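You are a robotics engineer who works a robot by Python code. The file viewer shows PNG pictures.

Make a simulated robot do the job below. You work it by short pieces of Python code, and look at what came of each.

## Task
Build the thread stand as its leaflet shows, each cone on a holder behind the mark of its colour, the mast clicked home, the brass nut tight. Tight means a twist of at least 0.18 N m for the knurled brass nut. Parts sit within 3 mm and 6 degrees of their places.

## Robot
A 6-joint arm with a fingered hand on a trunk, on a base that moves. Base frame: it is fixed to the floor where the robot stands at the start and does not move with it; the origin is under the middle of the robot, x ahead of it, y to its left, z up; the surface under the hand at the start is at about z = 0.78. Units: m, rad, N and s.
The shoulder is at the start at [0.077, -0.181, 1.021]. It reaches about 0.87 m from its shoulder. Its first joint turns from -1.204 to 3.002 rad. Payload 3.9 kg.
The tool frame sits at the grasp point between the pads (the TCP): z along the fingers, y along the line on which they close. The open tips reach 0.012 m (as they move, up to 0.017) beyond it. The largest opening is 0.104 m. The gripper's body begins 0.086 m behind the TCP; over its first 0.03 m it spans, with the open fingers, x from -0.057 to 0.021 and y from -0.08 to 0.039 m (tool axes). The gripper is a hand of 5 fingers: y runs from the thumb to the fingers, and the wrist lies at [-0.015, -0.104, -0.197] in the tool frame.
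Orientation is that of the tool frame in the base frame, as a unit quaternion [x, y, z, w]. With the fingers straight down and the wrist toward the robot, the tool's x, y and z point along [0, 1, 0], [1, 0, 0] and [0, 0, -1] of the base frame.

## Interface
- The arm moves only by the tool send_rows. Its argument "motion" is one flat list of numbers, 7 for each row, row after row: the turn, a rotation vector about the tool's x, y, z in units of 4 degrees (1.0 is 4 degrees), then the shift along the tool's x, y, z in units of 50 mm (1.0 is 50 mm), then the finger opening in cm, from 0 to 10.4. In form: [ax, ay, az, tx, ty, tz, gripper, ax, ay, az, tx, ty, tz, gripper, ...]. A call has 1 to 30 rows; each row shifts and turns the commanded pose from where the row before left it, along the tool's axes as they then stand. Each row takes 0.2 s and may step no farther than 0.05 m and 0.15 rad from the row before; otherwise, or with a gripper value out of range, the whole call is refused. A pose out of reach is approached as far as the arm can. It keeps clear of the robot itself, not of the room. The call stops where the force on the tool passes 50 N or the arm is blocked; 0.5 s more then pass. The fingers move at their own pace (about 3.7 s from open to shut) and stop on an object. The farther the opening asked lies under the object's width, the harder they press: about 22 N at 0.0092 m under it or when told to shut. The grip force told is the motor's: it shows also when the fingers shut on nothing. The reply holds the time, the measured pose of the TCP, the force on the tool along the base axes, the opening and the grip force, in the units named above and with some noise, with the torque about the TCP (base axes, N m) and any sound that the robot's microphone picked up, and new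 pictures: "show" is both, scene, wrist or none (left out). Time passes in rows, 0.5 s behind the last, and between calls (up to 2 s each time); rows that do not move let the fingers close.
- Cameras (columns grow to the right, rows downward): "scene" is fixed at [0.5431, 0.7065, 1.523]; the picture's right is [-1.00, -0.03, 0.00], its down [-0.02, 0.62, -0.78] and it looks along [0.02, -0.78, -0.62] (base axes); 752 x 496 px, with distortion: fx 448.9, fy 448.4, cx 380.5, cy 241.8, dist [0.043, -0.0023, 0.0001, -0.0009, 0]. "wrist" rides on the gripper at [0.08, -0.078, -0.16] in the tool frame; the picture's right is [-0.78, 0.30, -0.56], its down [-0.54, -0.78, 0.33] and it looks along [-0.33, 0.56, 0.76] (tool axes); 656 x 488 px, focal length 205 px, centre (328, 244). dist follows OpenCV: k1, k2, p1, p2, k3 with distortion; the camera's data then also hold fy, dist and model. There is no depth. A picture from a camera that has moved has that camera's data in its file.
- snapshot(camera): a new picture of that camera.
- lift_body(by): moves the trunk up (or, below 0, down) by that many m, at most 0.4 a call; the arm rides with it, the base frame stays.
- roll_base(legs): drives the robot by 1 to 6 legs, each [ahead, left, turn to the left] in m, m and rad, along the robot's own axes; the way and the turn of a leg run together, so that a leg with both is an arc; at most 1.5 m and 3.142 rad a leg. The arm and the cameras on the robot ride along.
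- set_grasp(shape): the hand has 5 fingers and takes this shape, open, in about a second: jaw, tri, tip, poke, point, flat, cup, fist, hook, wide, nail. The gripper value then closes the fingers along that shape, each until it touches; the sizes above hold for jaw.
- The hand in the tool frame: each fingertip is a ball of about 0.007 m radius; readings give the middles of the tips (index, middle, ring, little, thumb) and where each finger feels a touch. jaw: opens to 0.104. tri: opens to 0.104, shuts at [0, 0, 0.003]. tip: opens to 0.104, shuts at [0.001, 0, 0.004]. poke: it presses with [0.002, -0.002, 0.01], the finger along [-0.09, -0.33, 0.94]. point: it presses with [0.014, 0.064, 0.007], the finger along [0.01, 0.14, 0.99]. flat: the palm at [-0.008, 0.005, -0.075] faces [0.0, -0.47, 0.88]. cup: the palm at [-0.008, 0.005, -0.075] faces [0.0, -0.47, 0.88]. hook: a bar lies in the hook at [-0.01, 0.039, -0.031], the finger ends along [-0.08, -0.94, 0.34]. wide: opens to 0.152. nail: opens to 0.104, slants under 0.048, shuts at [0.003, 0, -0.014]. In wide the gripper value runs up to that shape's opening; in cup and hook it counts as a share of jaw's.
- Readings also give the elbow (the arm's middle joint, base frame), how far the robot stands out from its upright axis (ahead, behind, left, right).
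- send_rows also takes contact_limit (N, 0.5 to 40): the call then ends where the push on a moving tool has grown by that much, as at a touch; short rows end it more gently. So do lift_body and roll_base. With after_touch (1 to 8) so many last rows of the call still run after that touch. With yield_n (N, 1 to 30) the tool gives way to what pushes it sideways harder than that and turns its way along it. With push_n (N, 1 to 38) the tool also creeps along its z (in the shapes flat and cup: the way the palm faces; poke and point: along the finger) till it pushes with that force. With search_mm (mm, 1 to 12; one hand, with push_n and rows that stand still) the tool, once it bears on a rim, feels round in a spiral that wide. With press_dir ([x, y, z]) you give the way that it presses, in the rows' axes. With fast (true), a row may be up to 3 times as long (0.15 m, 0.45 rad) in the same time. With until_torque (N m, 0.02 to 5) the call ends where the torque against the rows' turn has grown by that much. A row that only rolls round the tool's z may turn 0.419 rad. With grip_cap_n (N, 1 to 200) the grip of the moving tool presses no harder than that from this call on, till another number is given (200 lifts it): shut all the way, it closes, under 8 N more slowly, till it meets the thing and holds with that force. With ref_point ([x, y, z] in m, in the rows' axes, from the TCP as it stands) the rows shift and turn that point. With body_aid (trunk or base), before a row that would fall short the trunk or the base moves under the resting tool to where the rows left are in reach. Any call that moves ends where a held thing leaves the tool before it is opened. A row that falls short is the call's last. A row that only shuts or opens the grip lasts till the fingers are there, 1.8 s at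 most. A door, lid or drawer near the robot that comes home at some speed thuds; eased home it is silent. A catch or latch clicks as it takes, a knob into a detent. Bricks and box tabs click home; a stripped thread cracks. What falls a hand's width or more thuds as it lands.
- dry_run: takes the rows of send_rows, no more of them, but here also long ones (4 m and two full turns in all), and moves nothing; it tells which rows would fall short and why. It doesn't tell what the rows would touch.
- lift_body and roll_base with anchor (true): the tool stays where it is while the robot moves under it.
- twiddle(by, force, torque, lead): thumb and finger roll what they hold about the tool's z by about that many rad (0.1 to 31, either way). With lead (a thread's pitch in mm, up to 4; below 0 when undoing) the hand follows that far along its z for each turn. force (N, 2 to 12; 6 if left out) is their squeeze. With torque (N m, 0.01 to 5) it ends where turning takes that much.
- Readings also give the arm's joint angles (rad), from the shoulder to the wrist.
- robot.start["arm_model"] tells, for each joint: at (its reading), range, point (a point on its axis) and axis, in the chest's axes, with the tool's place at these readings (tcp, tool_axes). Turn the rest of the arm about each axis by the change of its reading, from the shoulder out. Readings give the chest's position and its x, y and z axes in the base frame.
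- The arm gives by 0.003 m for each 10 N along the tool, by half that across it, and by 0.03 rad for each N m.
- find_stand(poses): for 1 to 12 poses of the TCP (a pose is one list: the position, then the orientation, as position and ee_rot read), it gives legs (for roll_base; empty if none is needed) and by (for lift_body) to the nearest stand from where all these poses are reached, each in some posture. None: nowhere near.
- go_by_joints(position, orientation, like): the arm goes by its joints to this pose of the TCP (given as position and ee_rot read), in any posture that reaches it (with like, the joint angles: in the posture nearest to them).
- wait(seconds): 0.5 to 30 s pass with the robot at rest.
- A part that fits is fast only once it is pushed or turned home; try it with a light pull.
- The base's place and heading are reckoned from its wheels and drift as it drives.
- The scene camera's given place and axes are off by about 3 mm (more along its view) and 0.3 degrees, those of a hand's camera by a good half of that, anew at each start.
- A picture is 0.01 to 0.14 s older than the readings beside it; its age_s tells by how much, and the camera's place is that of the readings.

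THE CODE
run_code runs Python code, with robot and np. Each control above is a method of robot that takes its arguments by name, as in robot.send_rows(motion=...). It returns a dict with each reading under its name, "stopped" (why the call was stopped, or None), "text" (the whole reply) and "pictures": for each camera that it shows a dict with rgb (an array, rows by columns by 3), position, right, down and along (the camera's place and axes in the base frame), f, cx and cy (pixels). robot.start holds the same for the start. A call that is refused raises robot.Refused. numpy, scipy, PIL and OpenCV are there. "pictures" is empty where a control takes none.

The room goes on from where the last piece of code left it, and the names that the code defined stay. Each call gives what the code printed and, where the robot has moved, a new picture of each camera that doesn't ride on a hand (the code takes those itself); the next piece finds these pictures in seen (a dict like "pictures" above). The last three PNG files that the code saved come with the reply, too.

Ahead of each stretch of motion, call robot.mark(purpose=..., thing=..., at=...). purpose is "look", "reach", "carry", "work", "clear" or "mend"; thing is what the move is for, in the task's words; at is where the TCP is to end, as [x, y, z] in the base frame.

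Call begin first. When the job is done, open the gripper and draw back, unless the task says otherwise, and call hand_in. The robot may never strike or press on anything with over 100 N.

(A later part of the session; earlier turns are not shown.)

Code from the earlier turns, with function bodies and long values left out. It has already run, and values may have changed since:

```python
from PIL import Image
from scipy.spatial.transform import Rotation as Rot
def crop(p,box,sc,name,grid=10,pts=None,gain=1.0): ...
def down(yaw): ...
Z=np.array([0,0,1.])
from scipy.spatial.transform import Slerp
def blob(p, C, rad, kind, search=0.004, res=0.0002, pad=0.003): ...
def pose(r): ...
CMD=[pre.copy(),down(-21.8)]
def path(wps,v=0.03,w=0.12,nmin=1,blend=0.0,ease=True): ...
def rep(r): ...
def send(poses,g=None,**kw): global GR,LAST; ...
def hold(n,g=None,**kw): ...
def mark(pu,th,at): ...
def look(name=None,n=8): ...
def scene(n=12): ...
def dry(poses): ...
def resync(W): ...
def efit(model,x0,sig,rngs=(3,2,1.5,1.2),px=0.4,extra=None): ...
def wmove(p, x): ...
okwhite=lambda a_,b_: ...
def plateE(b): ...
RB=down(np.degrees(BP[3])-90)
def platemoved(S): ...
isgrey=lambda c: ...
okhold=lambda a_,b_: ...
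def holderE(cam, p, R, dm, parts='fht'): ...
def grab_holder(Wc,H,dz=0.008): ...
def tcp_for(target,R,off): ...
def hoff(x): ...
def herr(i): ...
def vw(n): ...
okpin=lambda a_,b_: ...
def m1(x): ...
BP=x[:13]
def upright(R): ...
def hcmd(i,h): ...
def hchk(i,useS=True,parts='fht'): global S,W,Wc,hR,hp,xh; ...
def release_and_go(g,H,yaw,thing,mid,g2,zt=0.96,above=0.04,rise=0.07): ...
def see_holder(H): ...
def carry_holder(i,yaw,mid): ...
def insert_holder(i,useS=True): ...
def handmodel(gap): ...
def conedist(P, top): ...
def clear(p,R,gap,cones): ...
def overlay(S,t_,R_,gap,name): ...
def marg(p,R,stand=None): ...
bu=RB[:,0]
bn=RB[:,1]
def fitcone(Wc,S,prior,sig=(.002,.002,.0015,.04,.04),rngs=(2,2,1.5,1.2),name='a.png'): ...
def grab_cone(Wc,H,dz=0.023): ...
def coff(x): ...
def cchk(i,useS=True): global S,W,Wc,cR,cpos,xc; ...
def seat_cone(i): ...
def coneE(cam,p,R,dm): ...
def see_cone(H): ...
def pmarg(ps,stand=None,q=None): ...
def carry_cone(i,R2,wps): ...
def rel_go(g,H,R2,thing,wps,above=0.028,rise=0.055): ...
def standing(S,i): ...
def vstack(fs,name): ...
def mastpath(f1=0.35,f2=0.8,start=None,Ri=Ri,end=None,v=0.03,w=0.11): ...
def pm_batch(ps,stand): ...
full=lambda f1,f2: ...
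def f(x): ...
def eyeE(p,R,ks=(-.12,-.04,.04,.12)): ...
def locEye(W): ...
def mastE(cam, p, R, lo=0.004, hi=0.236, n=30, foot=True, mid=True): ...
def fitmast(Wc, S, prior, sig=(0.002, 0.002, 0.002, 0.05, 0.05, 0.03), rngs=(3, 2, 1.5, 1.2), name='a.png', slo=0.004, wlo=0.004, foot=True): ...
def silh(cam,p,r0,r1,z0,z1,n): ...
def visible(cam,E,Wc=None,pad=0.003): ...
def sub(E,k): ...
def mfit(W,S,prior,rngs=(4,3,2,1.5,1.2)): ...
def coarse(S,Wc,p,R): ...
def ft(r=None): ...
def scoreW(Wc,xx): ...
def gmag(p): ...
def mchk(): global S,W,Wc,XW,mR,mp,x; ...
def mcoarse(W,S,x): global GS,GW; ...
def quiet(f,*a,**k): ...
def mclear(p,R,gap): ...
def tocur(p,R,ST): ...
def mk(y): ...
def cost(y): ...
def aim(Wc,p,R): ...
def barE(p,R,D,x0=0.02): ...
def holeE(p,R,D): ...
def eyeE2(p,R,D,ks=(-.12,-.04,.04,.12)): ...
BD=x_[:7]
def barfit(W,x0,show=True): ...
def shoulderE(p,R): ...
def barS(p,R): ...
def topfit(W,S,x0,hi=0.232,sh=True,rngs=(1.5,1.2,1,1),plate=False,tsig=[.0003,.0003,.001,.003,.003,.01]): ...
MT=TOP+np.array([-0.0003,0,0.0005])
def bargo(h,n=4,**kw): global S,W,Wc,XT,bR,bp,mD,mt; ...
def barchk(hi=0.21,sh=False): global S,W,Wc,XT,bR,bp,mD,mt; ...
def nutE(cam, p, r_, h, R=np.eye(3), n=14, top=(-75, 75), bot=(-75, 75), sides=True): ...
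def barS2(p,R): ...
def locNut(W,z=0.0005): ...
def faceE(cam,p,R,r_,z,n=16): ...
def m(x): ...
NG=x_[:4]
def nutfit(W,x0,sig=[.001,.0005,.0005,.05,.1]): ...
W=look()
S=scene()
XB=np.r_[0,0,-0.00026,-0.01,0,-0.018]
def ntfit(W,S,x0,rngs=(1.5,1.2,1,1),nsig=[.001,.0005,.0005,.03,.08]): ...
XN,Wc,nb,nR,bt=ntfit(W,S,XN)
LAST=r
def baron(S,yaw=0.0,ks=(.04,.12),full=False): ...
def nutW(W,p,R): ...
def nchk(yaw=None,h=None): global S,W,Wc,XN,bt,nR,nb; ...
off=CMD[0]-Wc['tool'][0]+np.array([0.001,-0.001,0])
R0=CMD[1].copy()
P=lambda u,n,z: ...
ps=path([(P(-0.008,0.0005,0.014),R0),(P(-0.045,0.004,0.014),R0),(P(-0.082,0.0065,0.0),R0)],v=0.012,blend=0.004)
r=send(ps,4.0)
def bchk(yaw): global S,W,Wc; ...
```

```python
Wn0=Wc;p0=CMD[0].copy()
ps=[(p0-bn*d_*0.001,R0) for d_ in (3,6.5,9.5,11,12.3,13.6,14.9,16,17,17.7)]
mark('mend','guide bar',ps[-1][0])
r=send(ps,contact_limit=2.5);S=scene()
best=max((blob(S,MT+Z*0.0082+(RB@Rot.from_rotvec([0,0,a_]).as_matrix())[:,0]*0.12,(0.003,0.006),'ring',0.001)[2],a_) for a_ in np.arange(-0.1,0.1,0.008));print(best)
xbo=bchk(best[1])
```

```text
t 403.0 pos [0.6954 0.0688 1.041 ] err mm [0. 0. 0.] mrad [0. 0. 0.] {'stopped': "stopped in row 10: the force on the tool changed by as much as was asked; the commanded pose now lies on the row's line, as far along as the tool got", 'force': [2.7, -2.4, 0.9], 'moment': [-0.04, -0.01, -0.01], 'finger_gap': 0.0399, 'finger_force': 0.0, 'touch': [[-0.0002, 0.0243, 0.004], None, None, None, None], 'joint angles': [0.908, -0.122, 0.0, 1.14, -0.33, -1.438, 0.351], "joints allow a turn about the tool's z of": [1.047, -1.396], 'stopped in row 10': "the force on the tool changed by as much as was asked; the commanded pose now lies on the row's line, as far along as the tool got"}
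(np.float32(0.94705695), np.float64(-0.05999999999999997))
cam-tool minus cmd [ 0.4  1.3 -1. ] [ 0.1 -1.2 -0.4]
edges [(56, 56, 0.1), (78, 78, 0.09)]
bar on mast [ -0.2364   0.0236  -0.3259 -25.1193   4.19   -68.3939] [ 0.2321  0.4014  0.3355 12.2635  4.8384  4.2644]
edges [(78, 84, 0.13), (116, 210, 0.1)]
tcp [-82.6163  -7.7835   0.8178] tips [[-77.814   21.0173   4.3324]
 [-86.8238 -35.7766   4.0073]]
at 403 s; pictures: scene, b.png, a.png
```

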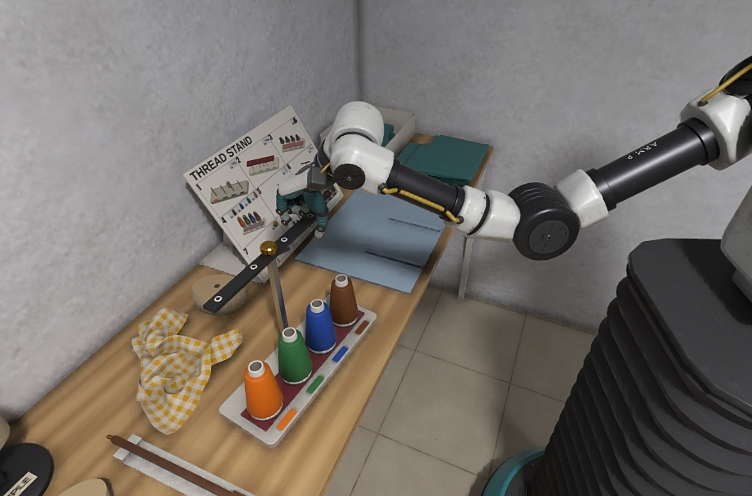

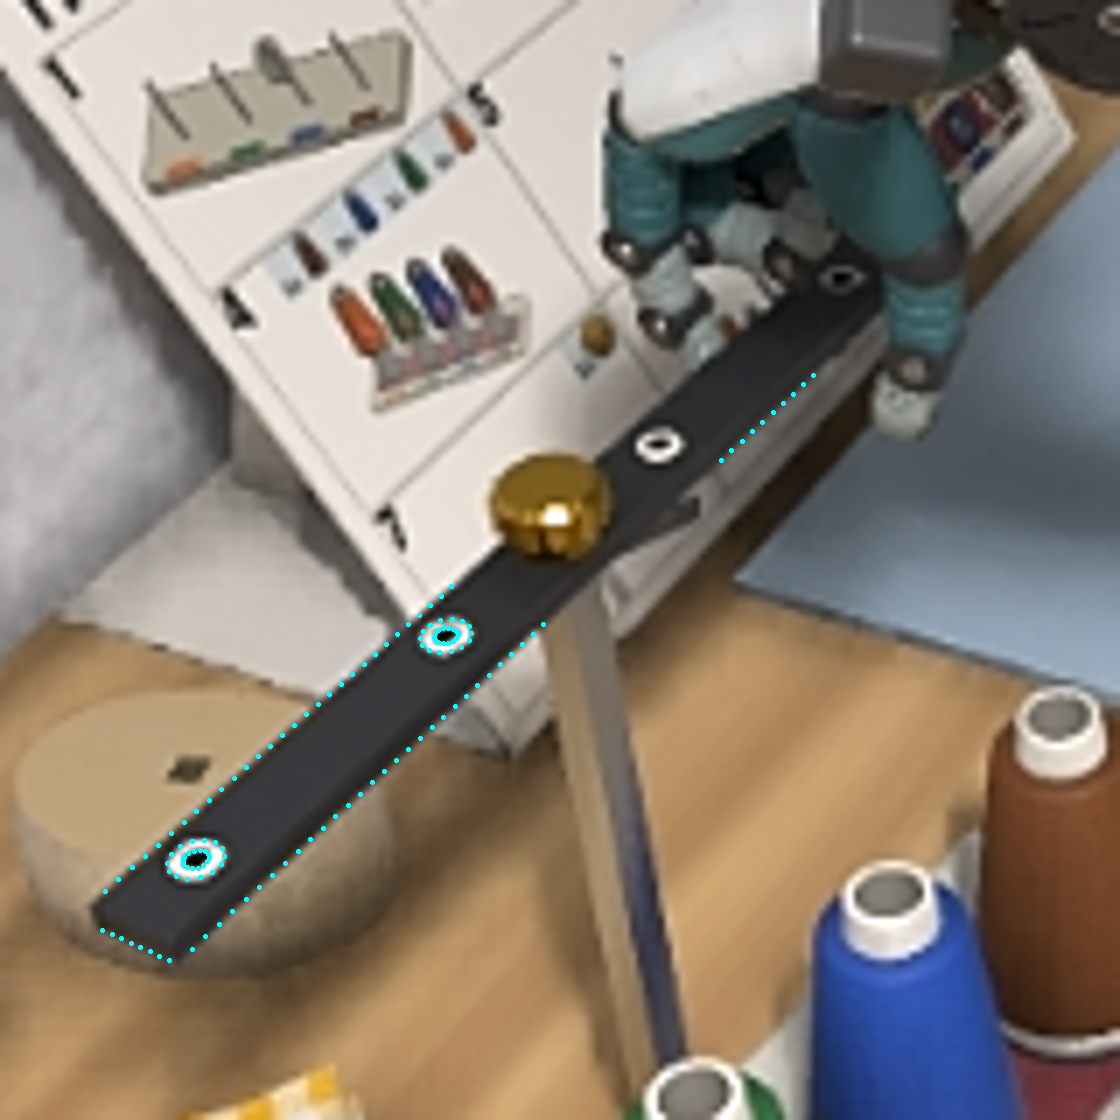

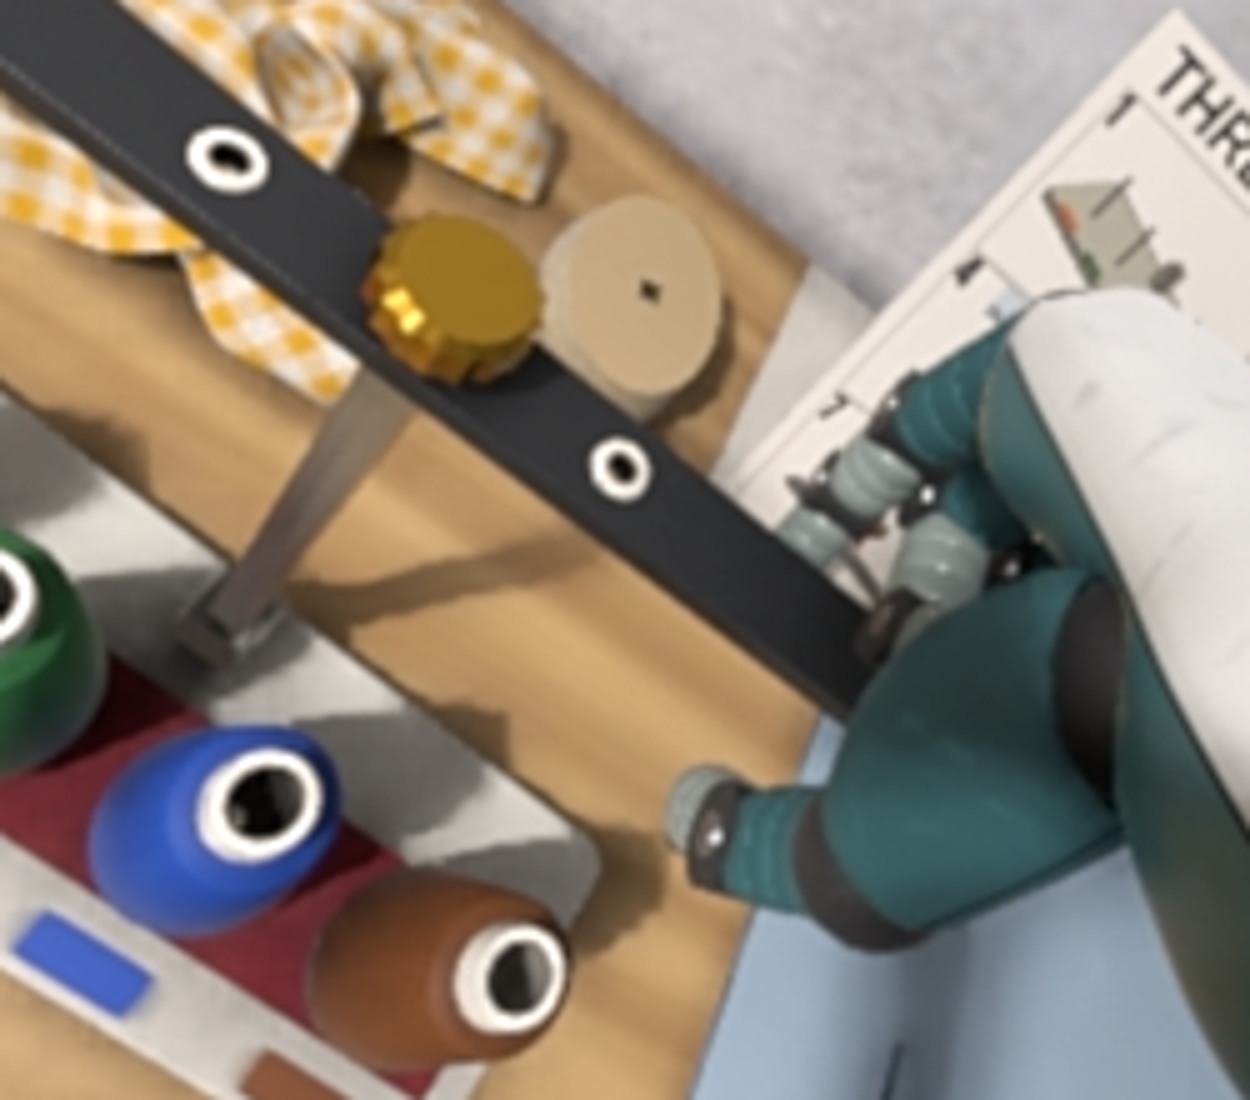

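```python
resync(W);off=CMD[0]-Wc['tool'][0];R0=CMD[1].copy();print(off)
ps=path([(P(-0.08,0.002,0.002),R0),(P(-0.05,0.002,0.0155),R0)],v=0.012,blend=0.004)
mark('mend','brass nut',ps[-1][0])
r=send(ps);S=scene()
def baryaw(S): return max((blob(S,MT+Z*0.0082+(RB@Rot.from_rotvec([0,0,a_]).as_matrix())[:,0]*0.12,(0.003,0.006),'ring',0.0004)[2],a_) for a_ in np.arange(-0.11,0.11,0.005))[1]
xbo=bchk(baryaw(S));platemoved(S)
```

```text
[-0.0011  0.0003  0.0003]
t 404.5 pos [0.7206 0.0921 1.0576] err mm [ 0.4 -0.9  0.8] mrad [-0.1  0.6  0.2] {'stopped': None, 'force': [0.0, -1.4, -0.3], 'moment': [0.0, -0.04, -0.01], 'finger_gap': 0.0373, 'finger_force': 0.1, 'joint angles': [1.021, -0.155, 0.0, 0.96, -0.36, -1.386, 0.403], "joints allow a turn about the tool's z of": [0.698, -1.222]}
cam-tool minus cmd [1.3 1.5 1.1] [0.8 1.3 2.8]
edges [(56, 56, 0.1), (74, 78, 0.09)]
bar on mast [  0.0351  -0.0226  -0.1764 -24.4922   3.9759 -82.8157] [ 0.2382  0.4026  0.3383 12.2997  4.7638  4.2136]
edges [(83, 84, 0.18), (118, 210, 0.1)]
tcp [-49.7886   1.9651 -15.8942] tips [[-45.39    29.0111 -11.998 ]
 [-54.0054 -26.0246 -12.6872]]
edges [(144, 210, 0.11)]
plate moved [0.2944 0.5292 0.2289] [0.1085 0.1305 1.0497]
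at 404 s; pictures: scene, b.png, a.png
```

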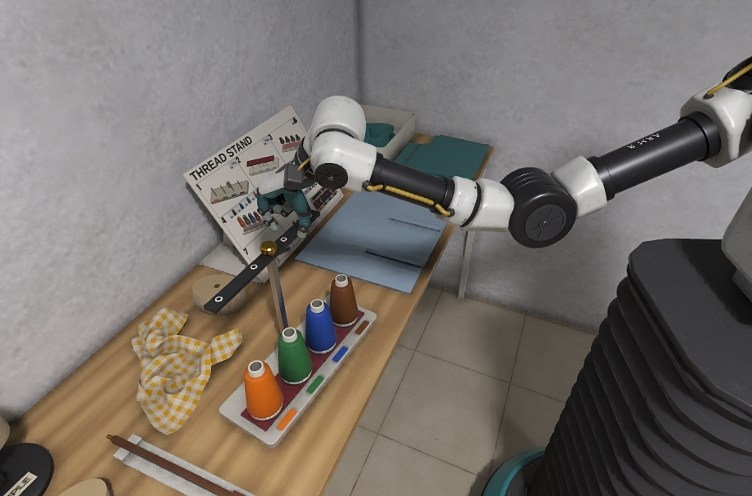

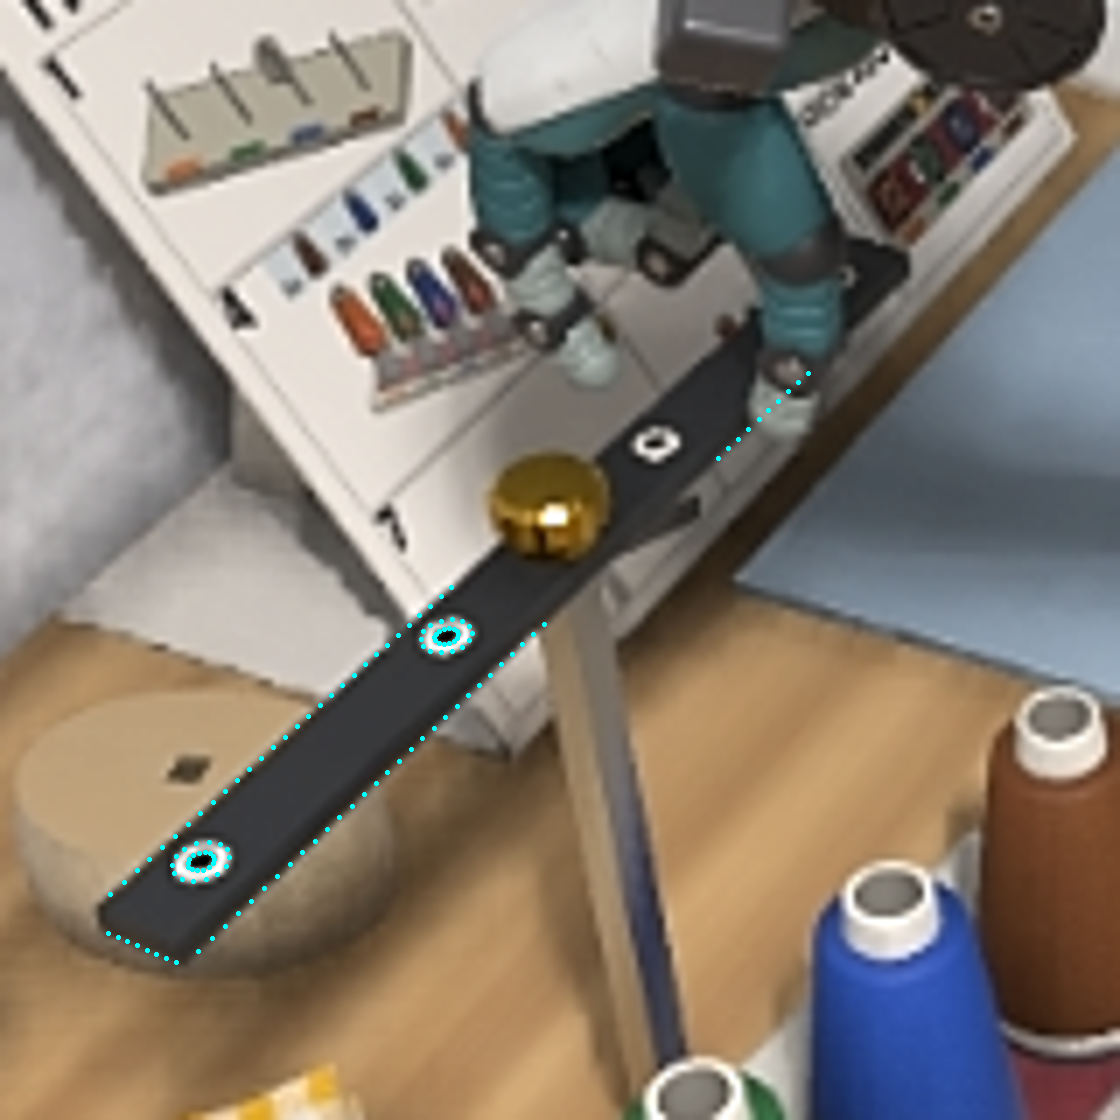

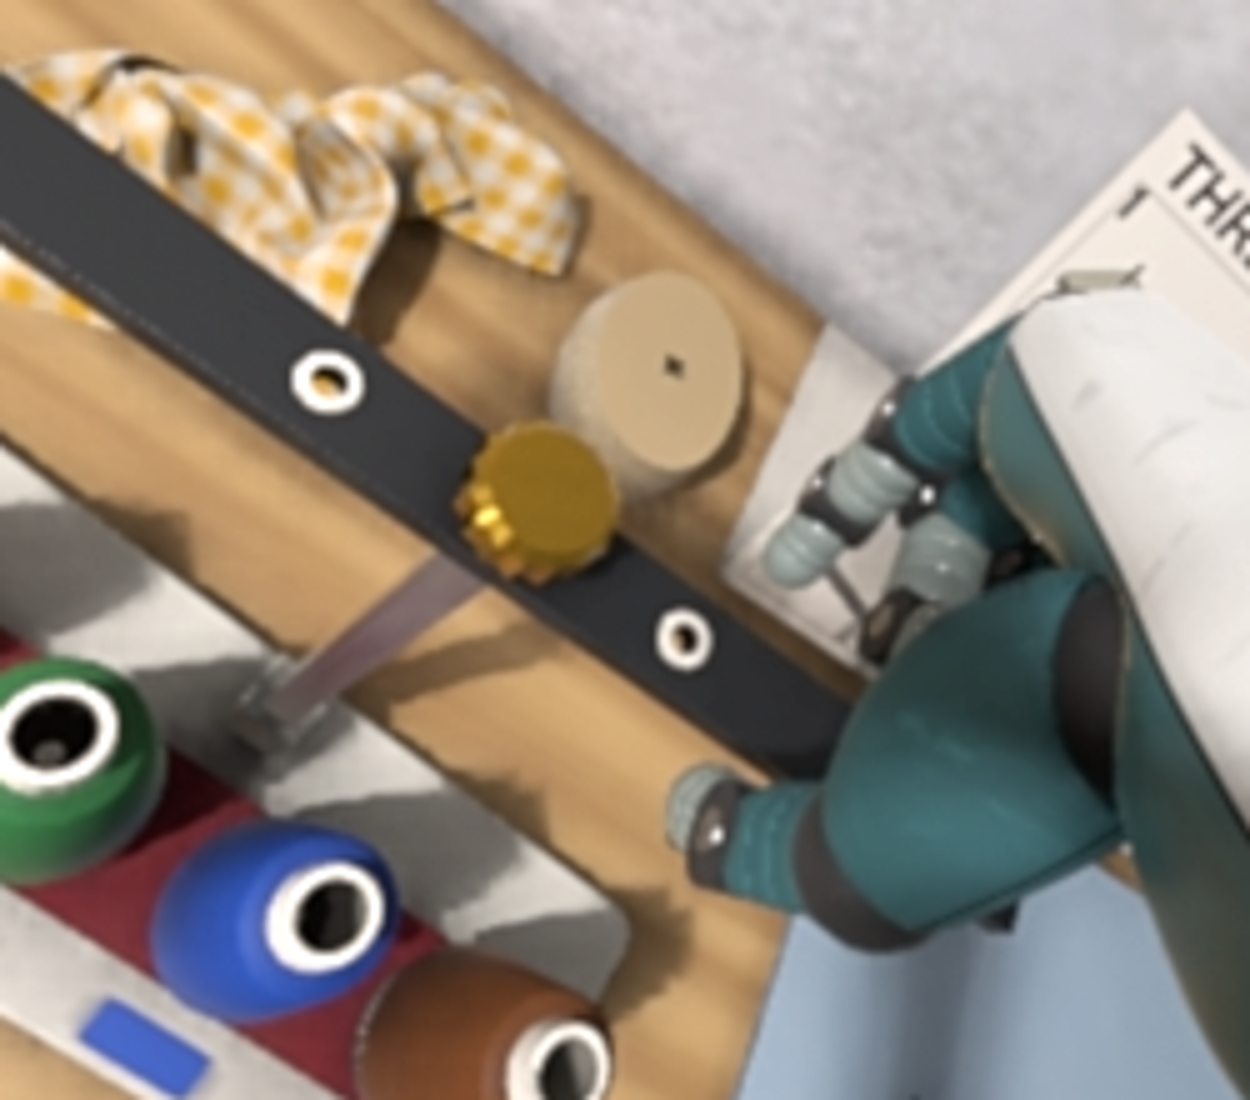

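```python
NC=bt+np.array([-0.0002,-0.0005,0.0143]);R1=down(10)
tp,tR=aim(Wc,NC,R1);tp=tp+np.array([0.0015,0,0])
sl=Slerp([0,1],Rot.from_matrix([CMD[1],tR]))
ps=path([(tp-bu*0.012,sl(0.45).as_matrix()),(tp,tR)],v=0.012,w=0.09,blend=0.004);print(pmarg(ps),dry(ps))
d_=[]
for p,R in ps:
    T=p-tp+np.array([[0,0.0274,0],[0,-0.0283,0]])@R.T;d_.append(np.hypot(T[:,0],T[:,1]).min()-0.013-0.0075)
print(np.round(d_,4));assert dry(ps)=='ok' and min(d_)>0.003
mark('reach','brass nut',tp)
r=send(ps);nchk(-0.085,0.0006);print(r['fingertips'])
```

```text
(array([37, 37, 37, 38, 40, 39, 37, 36]), np.float64(0.09), array([ 1.1238, -0.1232,  0.8012,  0.002 , -1.2742, -0.0883])) ok
[0.0254 0.0174 0.0095 0.0048 0.0041 0.0046 0.0056 0.0069]
t 406.6 pos [0.7454 0.1363 1.0576] err mm [ 1.  -0.5  2.4] mrad [3.5 3.8 1.8] {'stopped': None, 'force': [0.2, 0.3, 0.4], 'moment': [-0.02, 0.01, 0.02], 'finger_gap': 0.0373, 'finger_force': 0.0, 'joint angles': [1.127, -0.127, 0.0, 0.808, -0.002, -1.286, -0.089], "joints allow a turn about the tool's z of": [0.873, -0.524]}
cam-tool minus cmd [2.2 0.3 1.2] [2.  3.  5.1]
edges [(115, 210, 0.1), (84, 84, 0.11), (76, 78, 0.2), (79, 84, 0.1), (78, 78, 0.1), (20, 20, 0.29), (11, 16, 0.28), (26, 33, 0.23), (16, 16, 0.1)]
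[ -2.2987  -0.409   -0.6246   1.1187  -2.5509   3.1529   0.0097  -0.1454  -0.1337  -9.9829  -0.2011 -80.4154   0.6761  -0.4026   3.1795   0.5521
  -1.5534] [ 0.2459  0.2186  0.4172 12.3212 12.1354]
nut bottom - bar top (x,y,z) [-0.5244  0.13    0.9397] band centre [-0.5084  0.1113 11.4397] axis [ 1.5227 -1.7817] tcp [ 0.0114 -0.4937 14.6165]
[[-0.0002, 0.0274, 0.0039], [-0.0082, -0.004, -0.0462], [-0.0259, -0.0068, -0.0566], [-0.0373, -0.0079, -0.0619], [0.0006, -0.0283, 0.0032]]
at 407 s; pictures: scene, a.png
```

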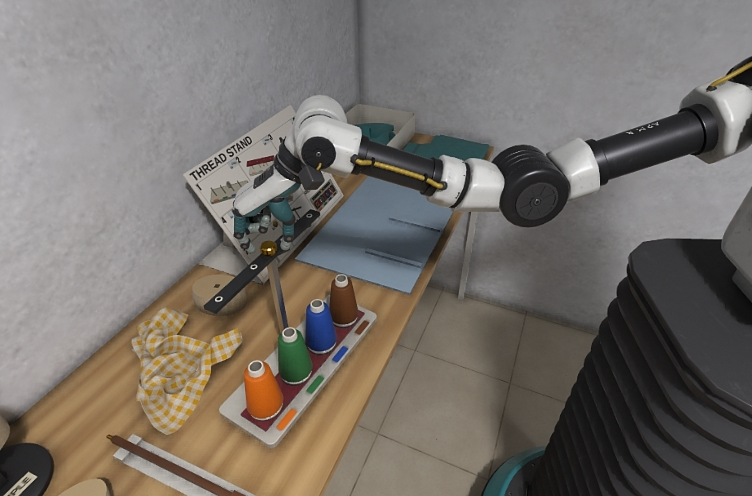

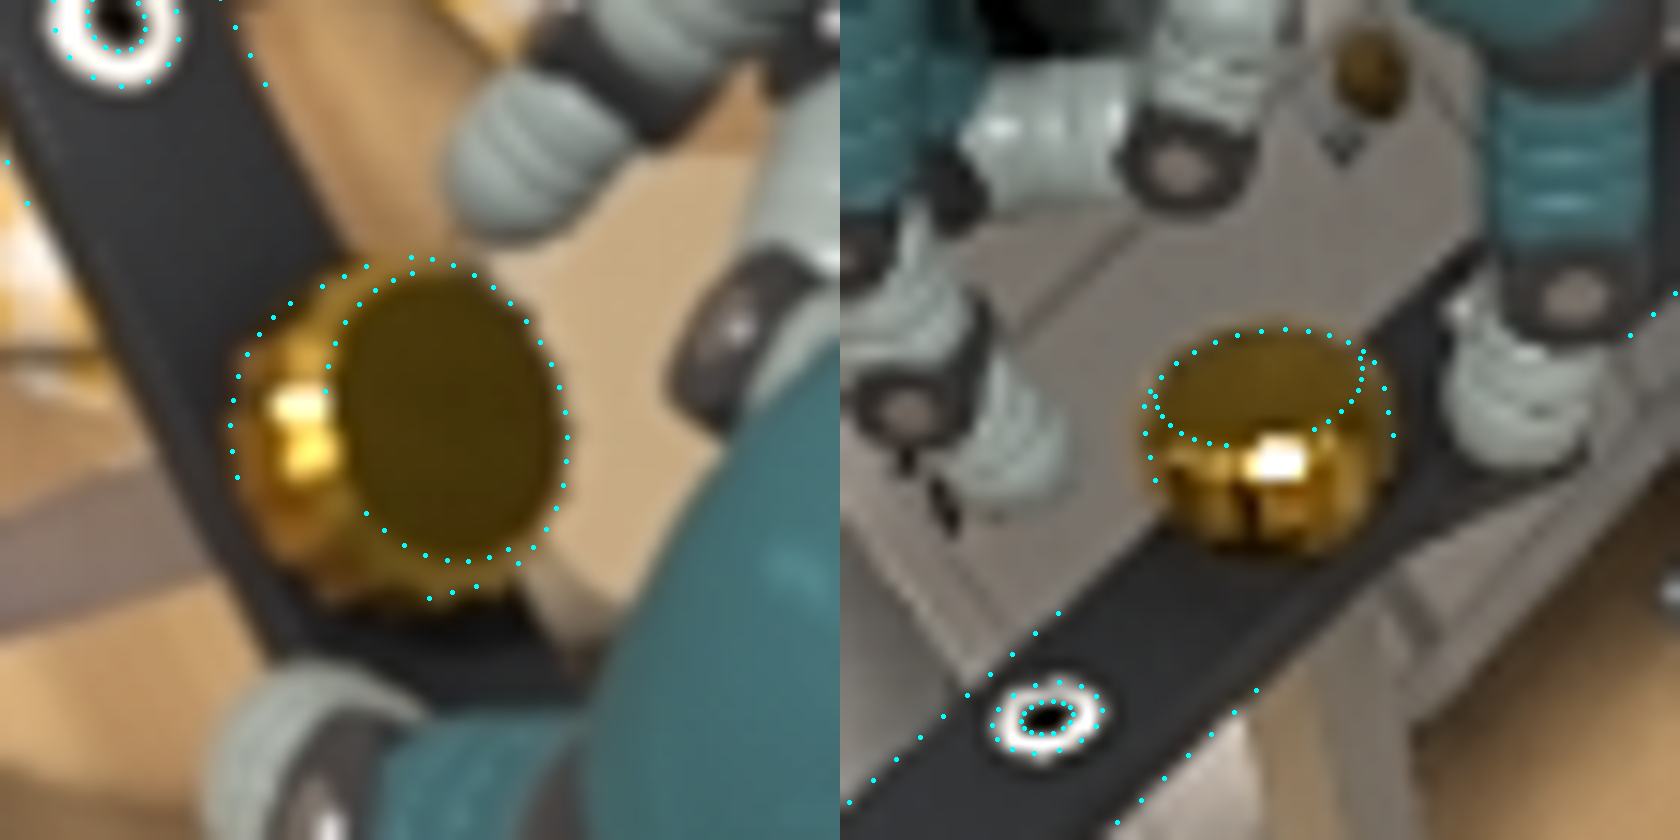

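```python
Wn1,Sn1=Wc,S
mark('work','brass nut',CMD[0])
r=hold(3,0,grip_cap_n=20);print(r['fingertips']);nchk()
```

```text
t 408.4 pos [0.7453 0.1376 1.0551] err mm [ 0.9  0.8 -0.1] mrad [5.1 2.5 7.4] {'stopped': None, 'force': [1.0, 1.9, 0.2], 'mean force': [0.47, 0.14, -0.17], 'moment': [-0.03, -0.02, 0.08], 'finger_gap': 0.0169, 'finger_force': 20.0, 'touch': [[-0.0003, 0.0118, 0.0038], None, None, None, [-0.0017, -0.0146, 0.0035]], 'joint angles': [1.124, -0.127, 0.0, 0.812, 0.002, -1.286, -0.091], "joints allow a turn about the tool's z of": [0.873, -0.524]}
[[0.0012, 0.0163, 0.0039], [-0.0081, -0.0039, -0.0548], [-0.0253, -0.007, -0.0632], [-0.0352, -0.0071, -0.0686], [-0.0019, -0.0187, 0.0034]]
cam-tool minus cmd [ 2.   2.2 -0.1] [3.9 2.9 9.3]
edges [(111, 210, 0.1), (84, 84, 0.15), (76, 78, 0.2), (81, 84, 0.11), (78, 78, 0.1), (20, 20, 0.34), (10, 16, 0.24), (27, 33, 0.13), (14, 16, 0.19)]
[ -1.9087  -0.5851   0.1578   0.4288  -2.28     2.2408  -0.0608  -0.2965  -0.0742 -12.3603   1.1244 -74.78    -1.1377  -0.6841   2.9688 -14.4316
   6.2461] [ 0.2411  0.2244  0.4168 13.356  11.9835]
nut bottom - bar top (x,y,z) [-0.0652  0.1272  0.5513] band centre [-0.1874 -0.0135 11.0496] axis [-11.6428 -13.3978] tcp [ 0.2849  1.215  14.0235]
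at 408 s; pictures: scene, a.png
```

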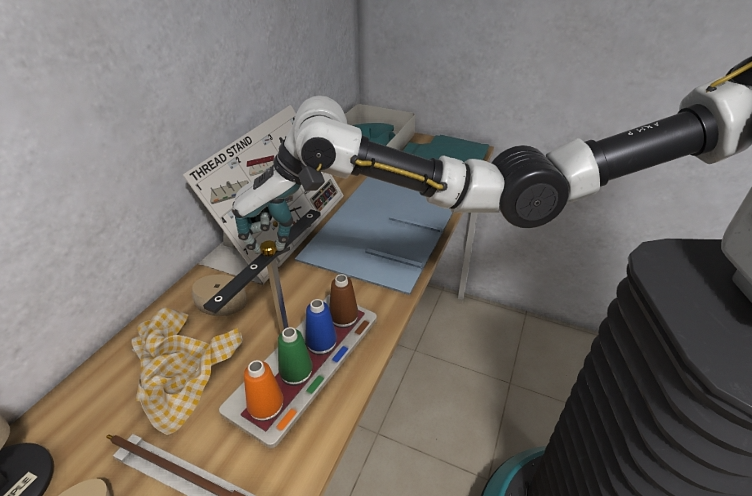

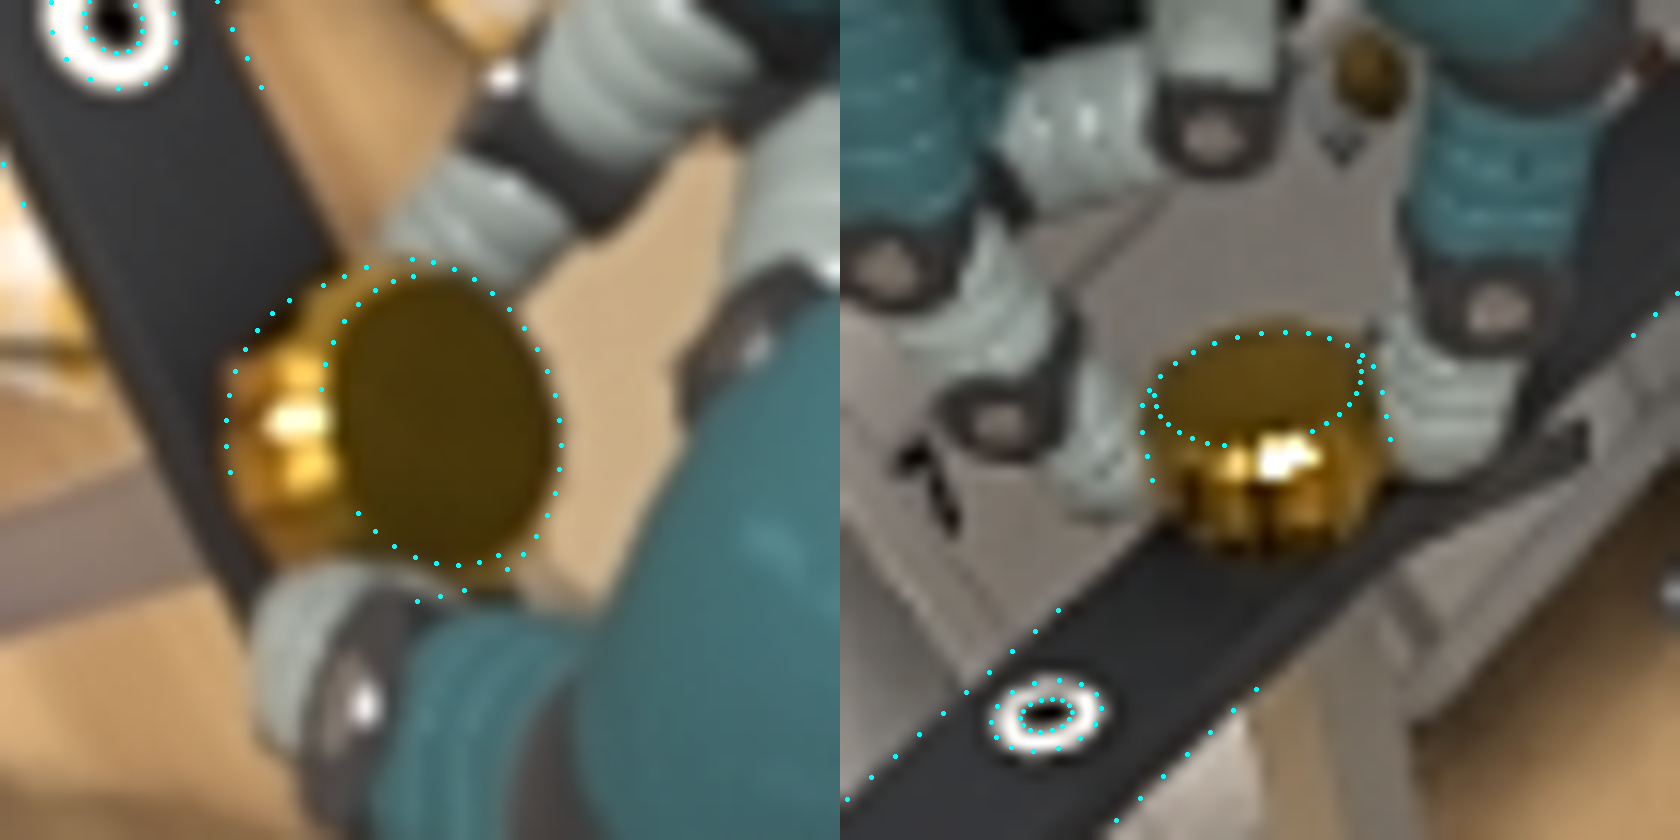

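```python
p0=CMD[0].copy();R0=CMD[1].copy()
ps=[(p0,R0@Rot.from_rotvec([0,0,0.03*k]).as_matrix()) for k in range(1,25)];print(pmarg(ps),dry(ps))
mark('work','brass nut',p0)
r=send(ps,until_torque=0.16);print(r['fingertips'],Rot.from_matrix(R0.T@pose(r)[1]).as_rotvec());S=scene();nchk(baryaw(S));platemoved(S)
```

```text
(array([37, 37, 38, 38, 38, 38, 38, 37, 36, 35, 34, 34, 33, 32, 31, 30, 30, 29, 28, 28, 28, 27, 27, 26]), np.float64(0.04), array([ 1.1742, -0.2314,  0.589 , -0.5239, -1.2795,  0.7576])) ok
t 413.6 pos [0.7447 0.1354 1.0574] err mm [0. 0. 0.] mrad [0. 0. 0.] {'stopped': 'stopped in row 14: the torque grew by the amount asked; the commanded pose is now the measured one', 'force': [0.2, -1.8, -1.2], 'moment': [-0.01, -0.04, 0.26], 'finger_gap': 0.0171, 'finger_force': 19.6, 'touch': [[0.0017, 0.0116, 0.0038], None, None, None, [0.003, -0.0137, 0.0022]], 'joint angles': [1.11, -0.194, 0.0, 0.777, -0.304, -1.272, 0.351], "joints allow a turn about the tool's z of": [0.524, -0.873], 'stopped in row 14': 'the torque grew by the amount asked; the commanded pose is now the measured one'}
[[0.0035, 0.0154, 0.004], [-0.0079, -0.0027, -0.0591], [-0.0257, -0.0039, -0.0658], [-0.0375, -0.006, -0.07], [0.0022, -0.0185, 0.003]] [0.     0.0069 0.3877]
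cam-tool minus cmd [-0.5  1.5 -1.8] [1.4 0.8 2.7]
edges [(117, 210, 0.1), (81, 84, 0.1), (78, 78, 0.1), (82, 84, 0.11), (78, 78, 0.1), (18, 20, 0.33), (10, 16, 0.12), (22, 33, 0.26), (15, 16, 0.12)]
[  0.5517  -0.6404  -0.3752   0.2058  -3.0132   3.7527   0.113   -0.1115  -0.2678 -14.9483  -0.606  -62.253    0.8702  -0.7685   3.108   -9.7797
  -2.3284] [ 0.293   0.2881  0.5114 13.1136 12.0154]
nut bottom - bar top (x,y,z) [0.0627 0.2701 0.6009] band centre [-0.0486  0.2234 11.1002] axis [-10.6024  -4.4473] tcp [ 0.5152 -0.8161 14.2   ]
edges [(144, 210, 0.11)]
plate moved [0.2998 0.5464 0.1343] [0.1092 0.1325 1.0471]
at 414 s; pictures: scene, a.png
```

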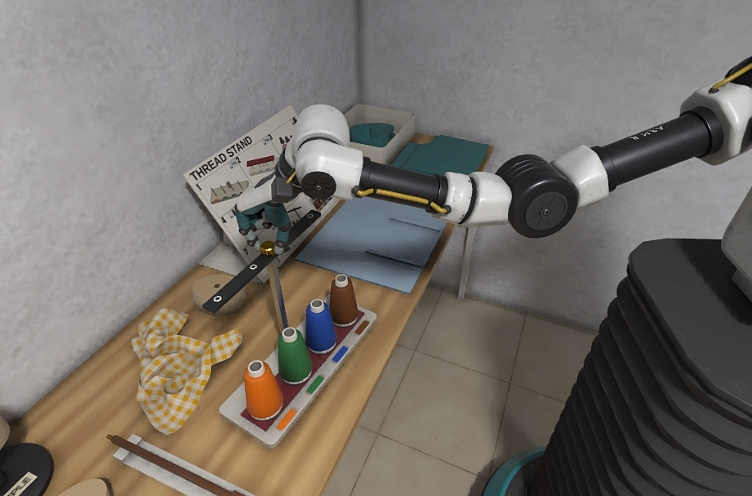

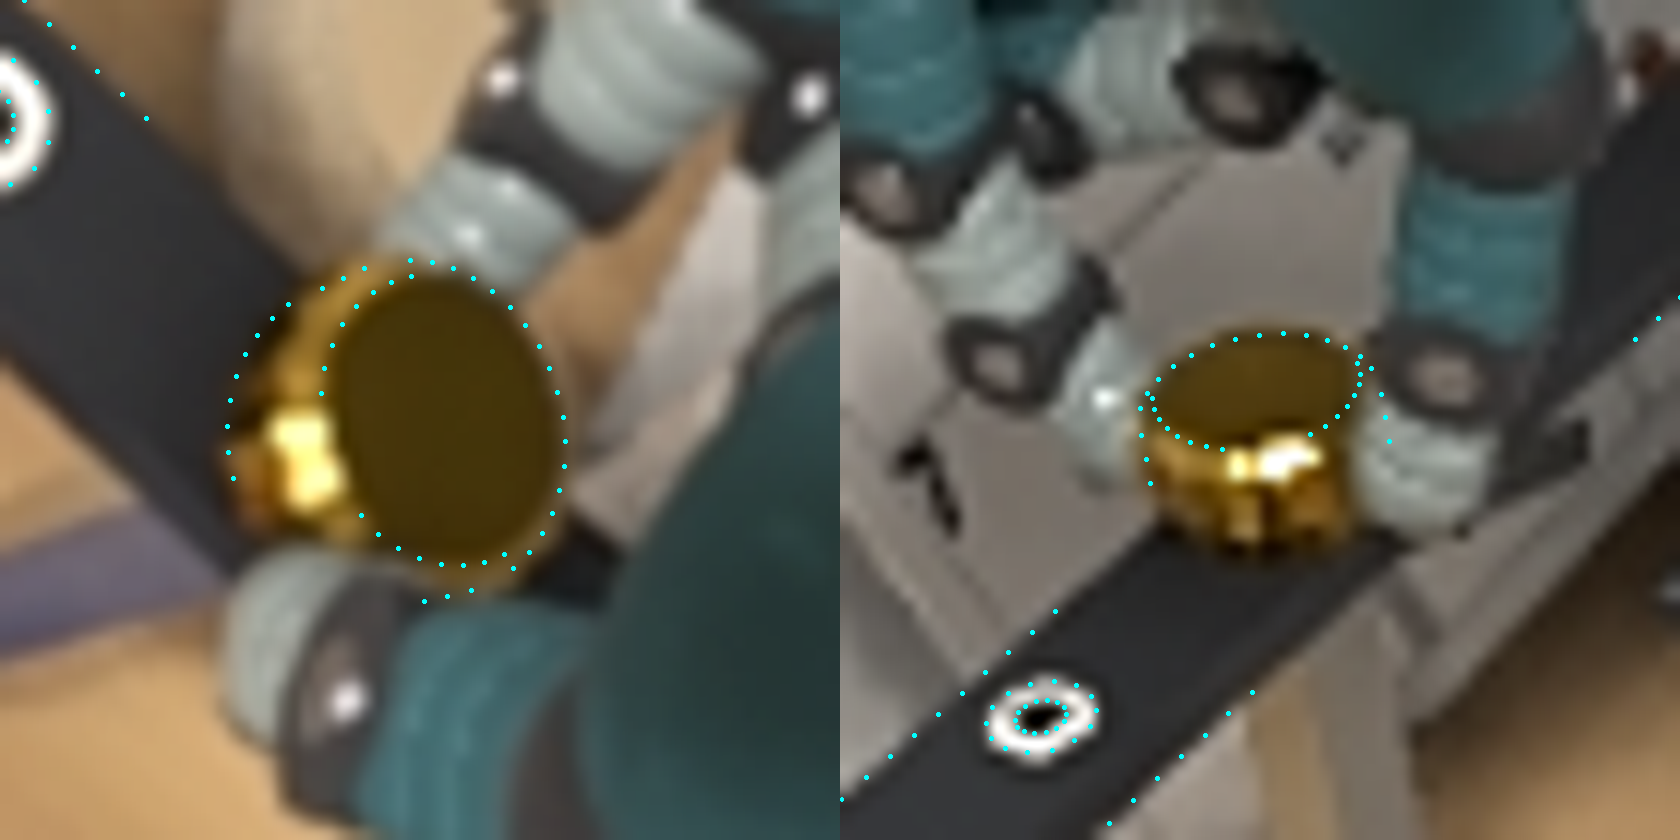

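```python
r=robot.wait(seconds=0.5);LAST=r;rep(r);Mz=r['moment'][2]
if Mz>=0.21:
    p0=CMD[0].copy();R0=CMD[1].copy();pe=p0-bn*0.13-bu*0.09+Z*0.08
    mark('clear','brass nut',pe)
    r=hold(1,4.8);assert r['finger_gap']>0.04
    ps=path([(p0+Z*0.05,R0),(pe,R0)],v=0.022,blend=0.02);print(pmarg(ps));assert dry(ps)=='ok'
    r=send(ps);W=look();S=scene()
    baron(S,baryaw(S),ks=(-.04,.04,.12));platemoved(S)
    for i in range(4): standing(S,i)
    Image.fromarray(W['rgb']).resize((1312,976)).save('c.png');crop(S,(170,180,420,460),4,'a.png',grid=0,gain=1.2)
```

```text
t 414.1 pos [0.7447 0.1354 1.0574] err mm [0. 0. 0.] mrad [0. 0. 0.] {'stopped': None, 'force': [-0.8, -1.5, 0.2], 'mean force': [-1.0, -1.98, 0.2], 'moment': [0.01, -0.02, 0.25], 'finger_gap': 0.0171, 'finger_force': 20.0, 'touch': [[0.0014, 0.0114, 0.0036], None, None, None, [0.0027, -0.0144, 0.0024]], 'joint angles': [1.11, -0.194, 0.0, 0.777, -0.304, -1.272, 0.351]}
t 415.6 pos [0.7449 0.1357 1.0576] err mm [0.2 0.3 0.2] mrad [-1.3  1.6 -2.8] {'stopped': None, 'force': [0.5, 0.5, 0.1], 'mean force': [-0.09, -0.38, 0.16], 'moment': [0.0, -0.03, 0.03], 'finger_gap': 0.0465, 'finger_force': 0.0, 'joint angles': [1.112, -0.195, 0.0, 0.773, -0.309, -1.274, 0.36], "joints allow a turn about the tool's z of": [0.524, -0.873]}
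(array([34, 35, 35, 33, 29, 24, 20, 16, 12,  9,  6,  3]), np.float64(0.15), array([ 0.8297, -0.282 ,  1.6983, -0.4118, -1.8717,  0.0979]))
t 418.6 pos [0.5876 0.1235 1.1353] err mm [ 0.4  2.3 -2.1] mrad [-1.6 -1.2 -2.8] {'stopped': None, 'force': [0.1, 0.2, 0.3], 'moment': [0.02, -0.01, -0.02], 'finger_gap': 0.0465, 'finger_force': 0.1, 'joint angles': [0.827, -0.304, 0.0, 1.695, -0.442, -1.864, 0.098], "joints allow a turn about the tool's z of": [0.0, -0.873]}
cam-tool minus cmd [ 1.1  3.6 -2.8] [ 1.4 -2.3 -3.9]
edges [(84, 84, 0.15), (78, 78, 0.09)]
bar on mast [ -0.1244  -0.1317  -0.1085 -24.8883   1.0056 -71.039 ] [ 0.1714  0.3722  0.3219 12.1761  2.7511  2.5205]
edges [(145, 210, 0.1)]
plate moved [0.2897 0.5258 0.0753] [0.1083 0.1299 1.0466]
edges [(63, 70, 0.1)]
cone 0 [ 0.6061 -0.4404 51.2491 -0.2874 -0.1613] [0.2059 0.6134 0.4802 4.8535 3.1758]
edges [(60, 70, 0.18)]
cone 1 [-0.0391 -0.7264 51.3625 -1.6993 -1.6483] [0.2236 0.5429 0.4833 4.8177 3.2937]
edges [(62, 70, 0.16)]
cone 2 [-0.6464 -0.5958 51.3645 -2.9708 -2.033 ] [0.2252 0.4812 0.485  4.6816 3.0892]
edges [(69, 70, 0.09)]
cone 3 [ 0.4991  0.6747 51.2799 -1.2505 -1.7798] [0.2348 0.4045 0.4856 4.3849 3.0224]
at 419 s; pictures: scene, b.png, c.png, a.png
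```

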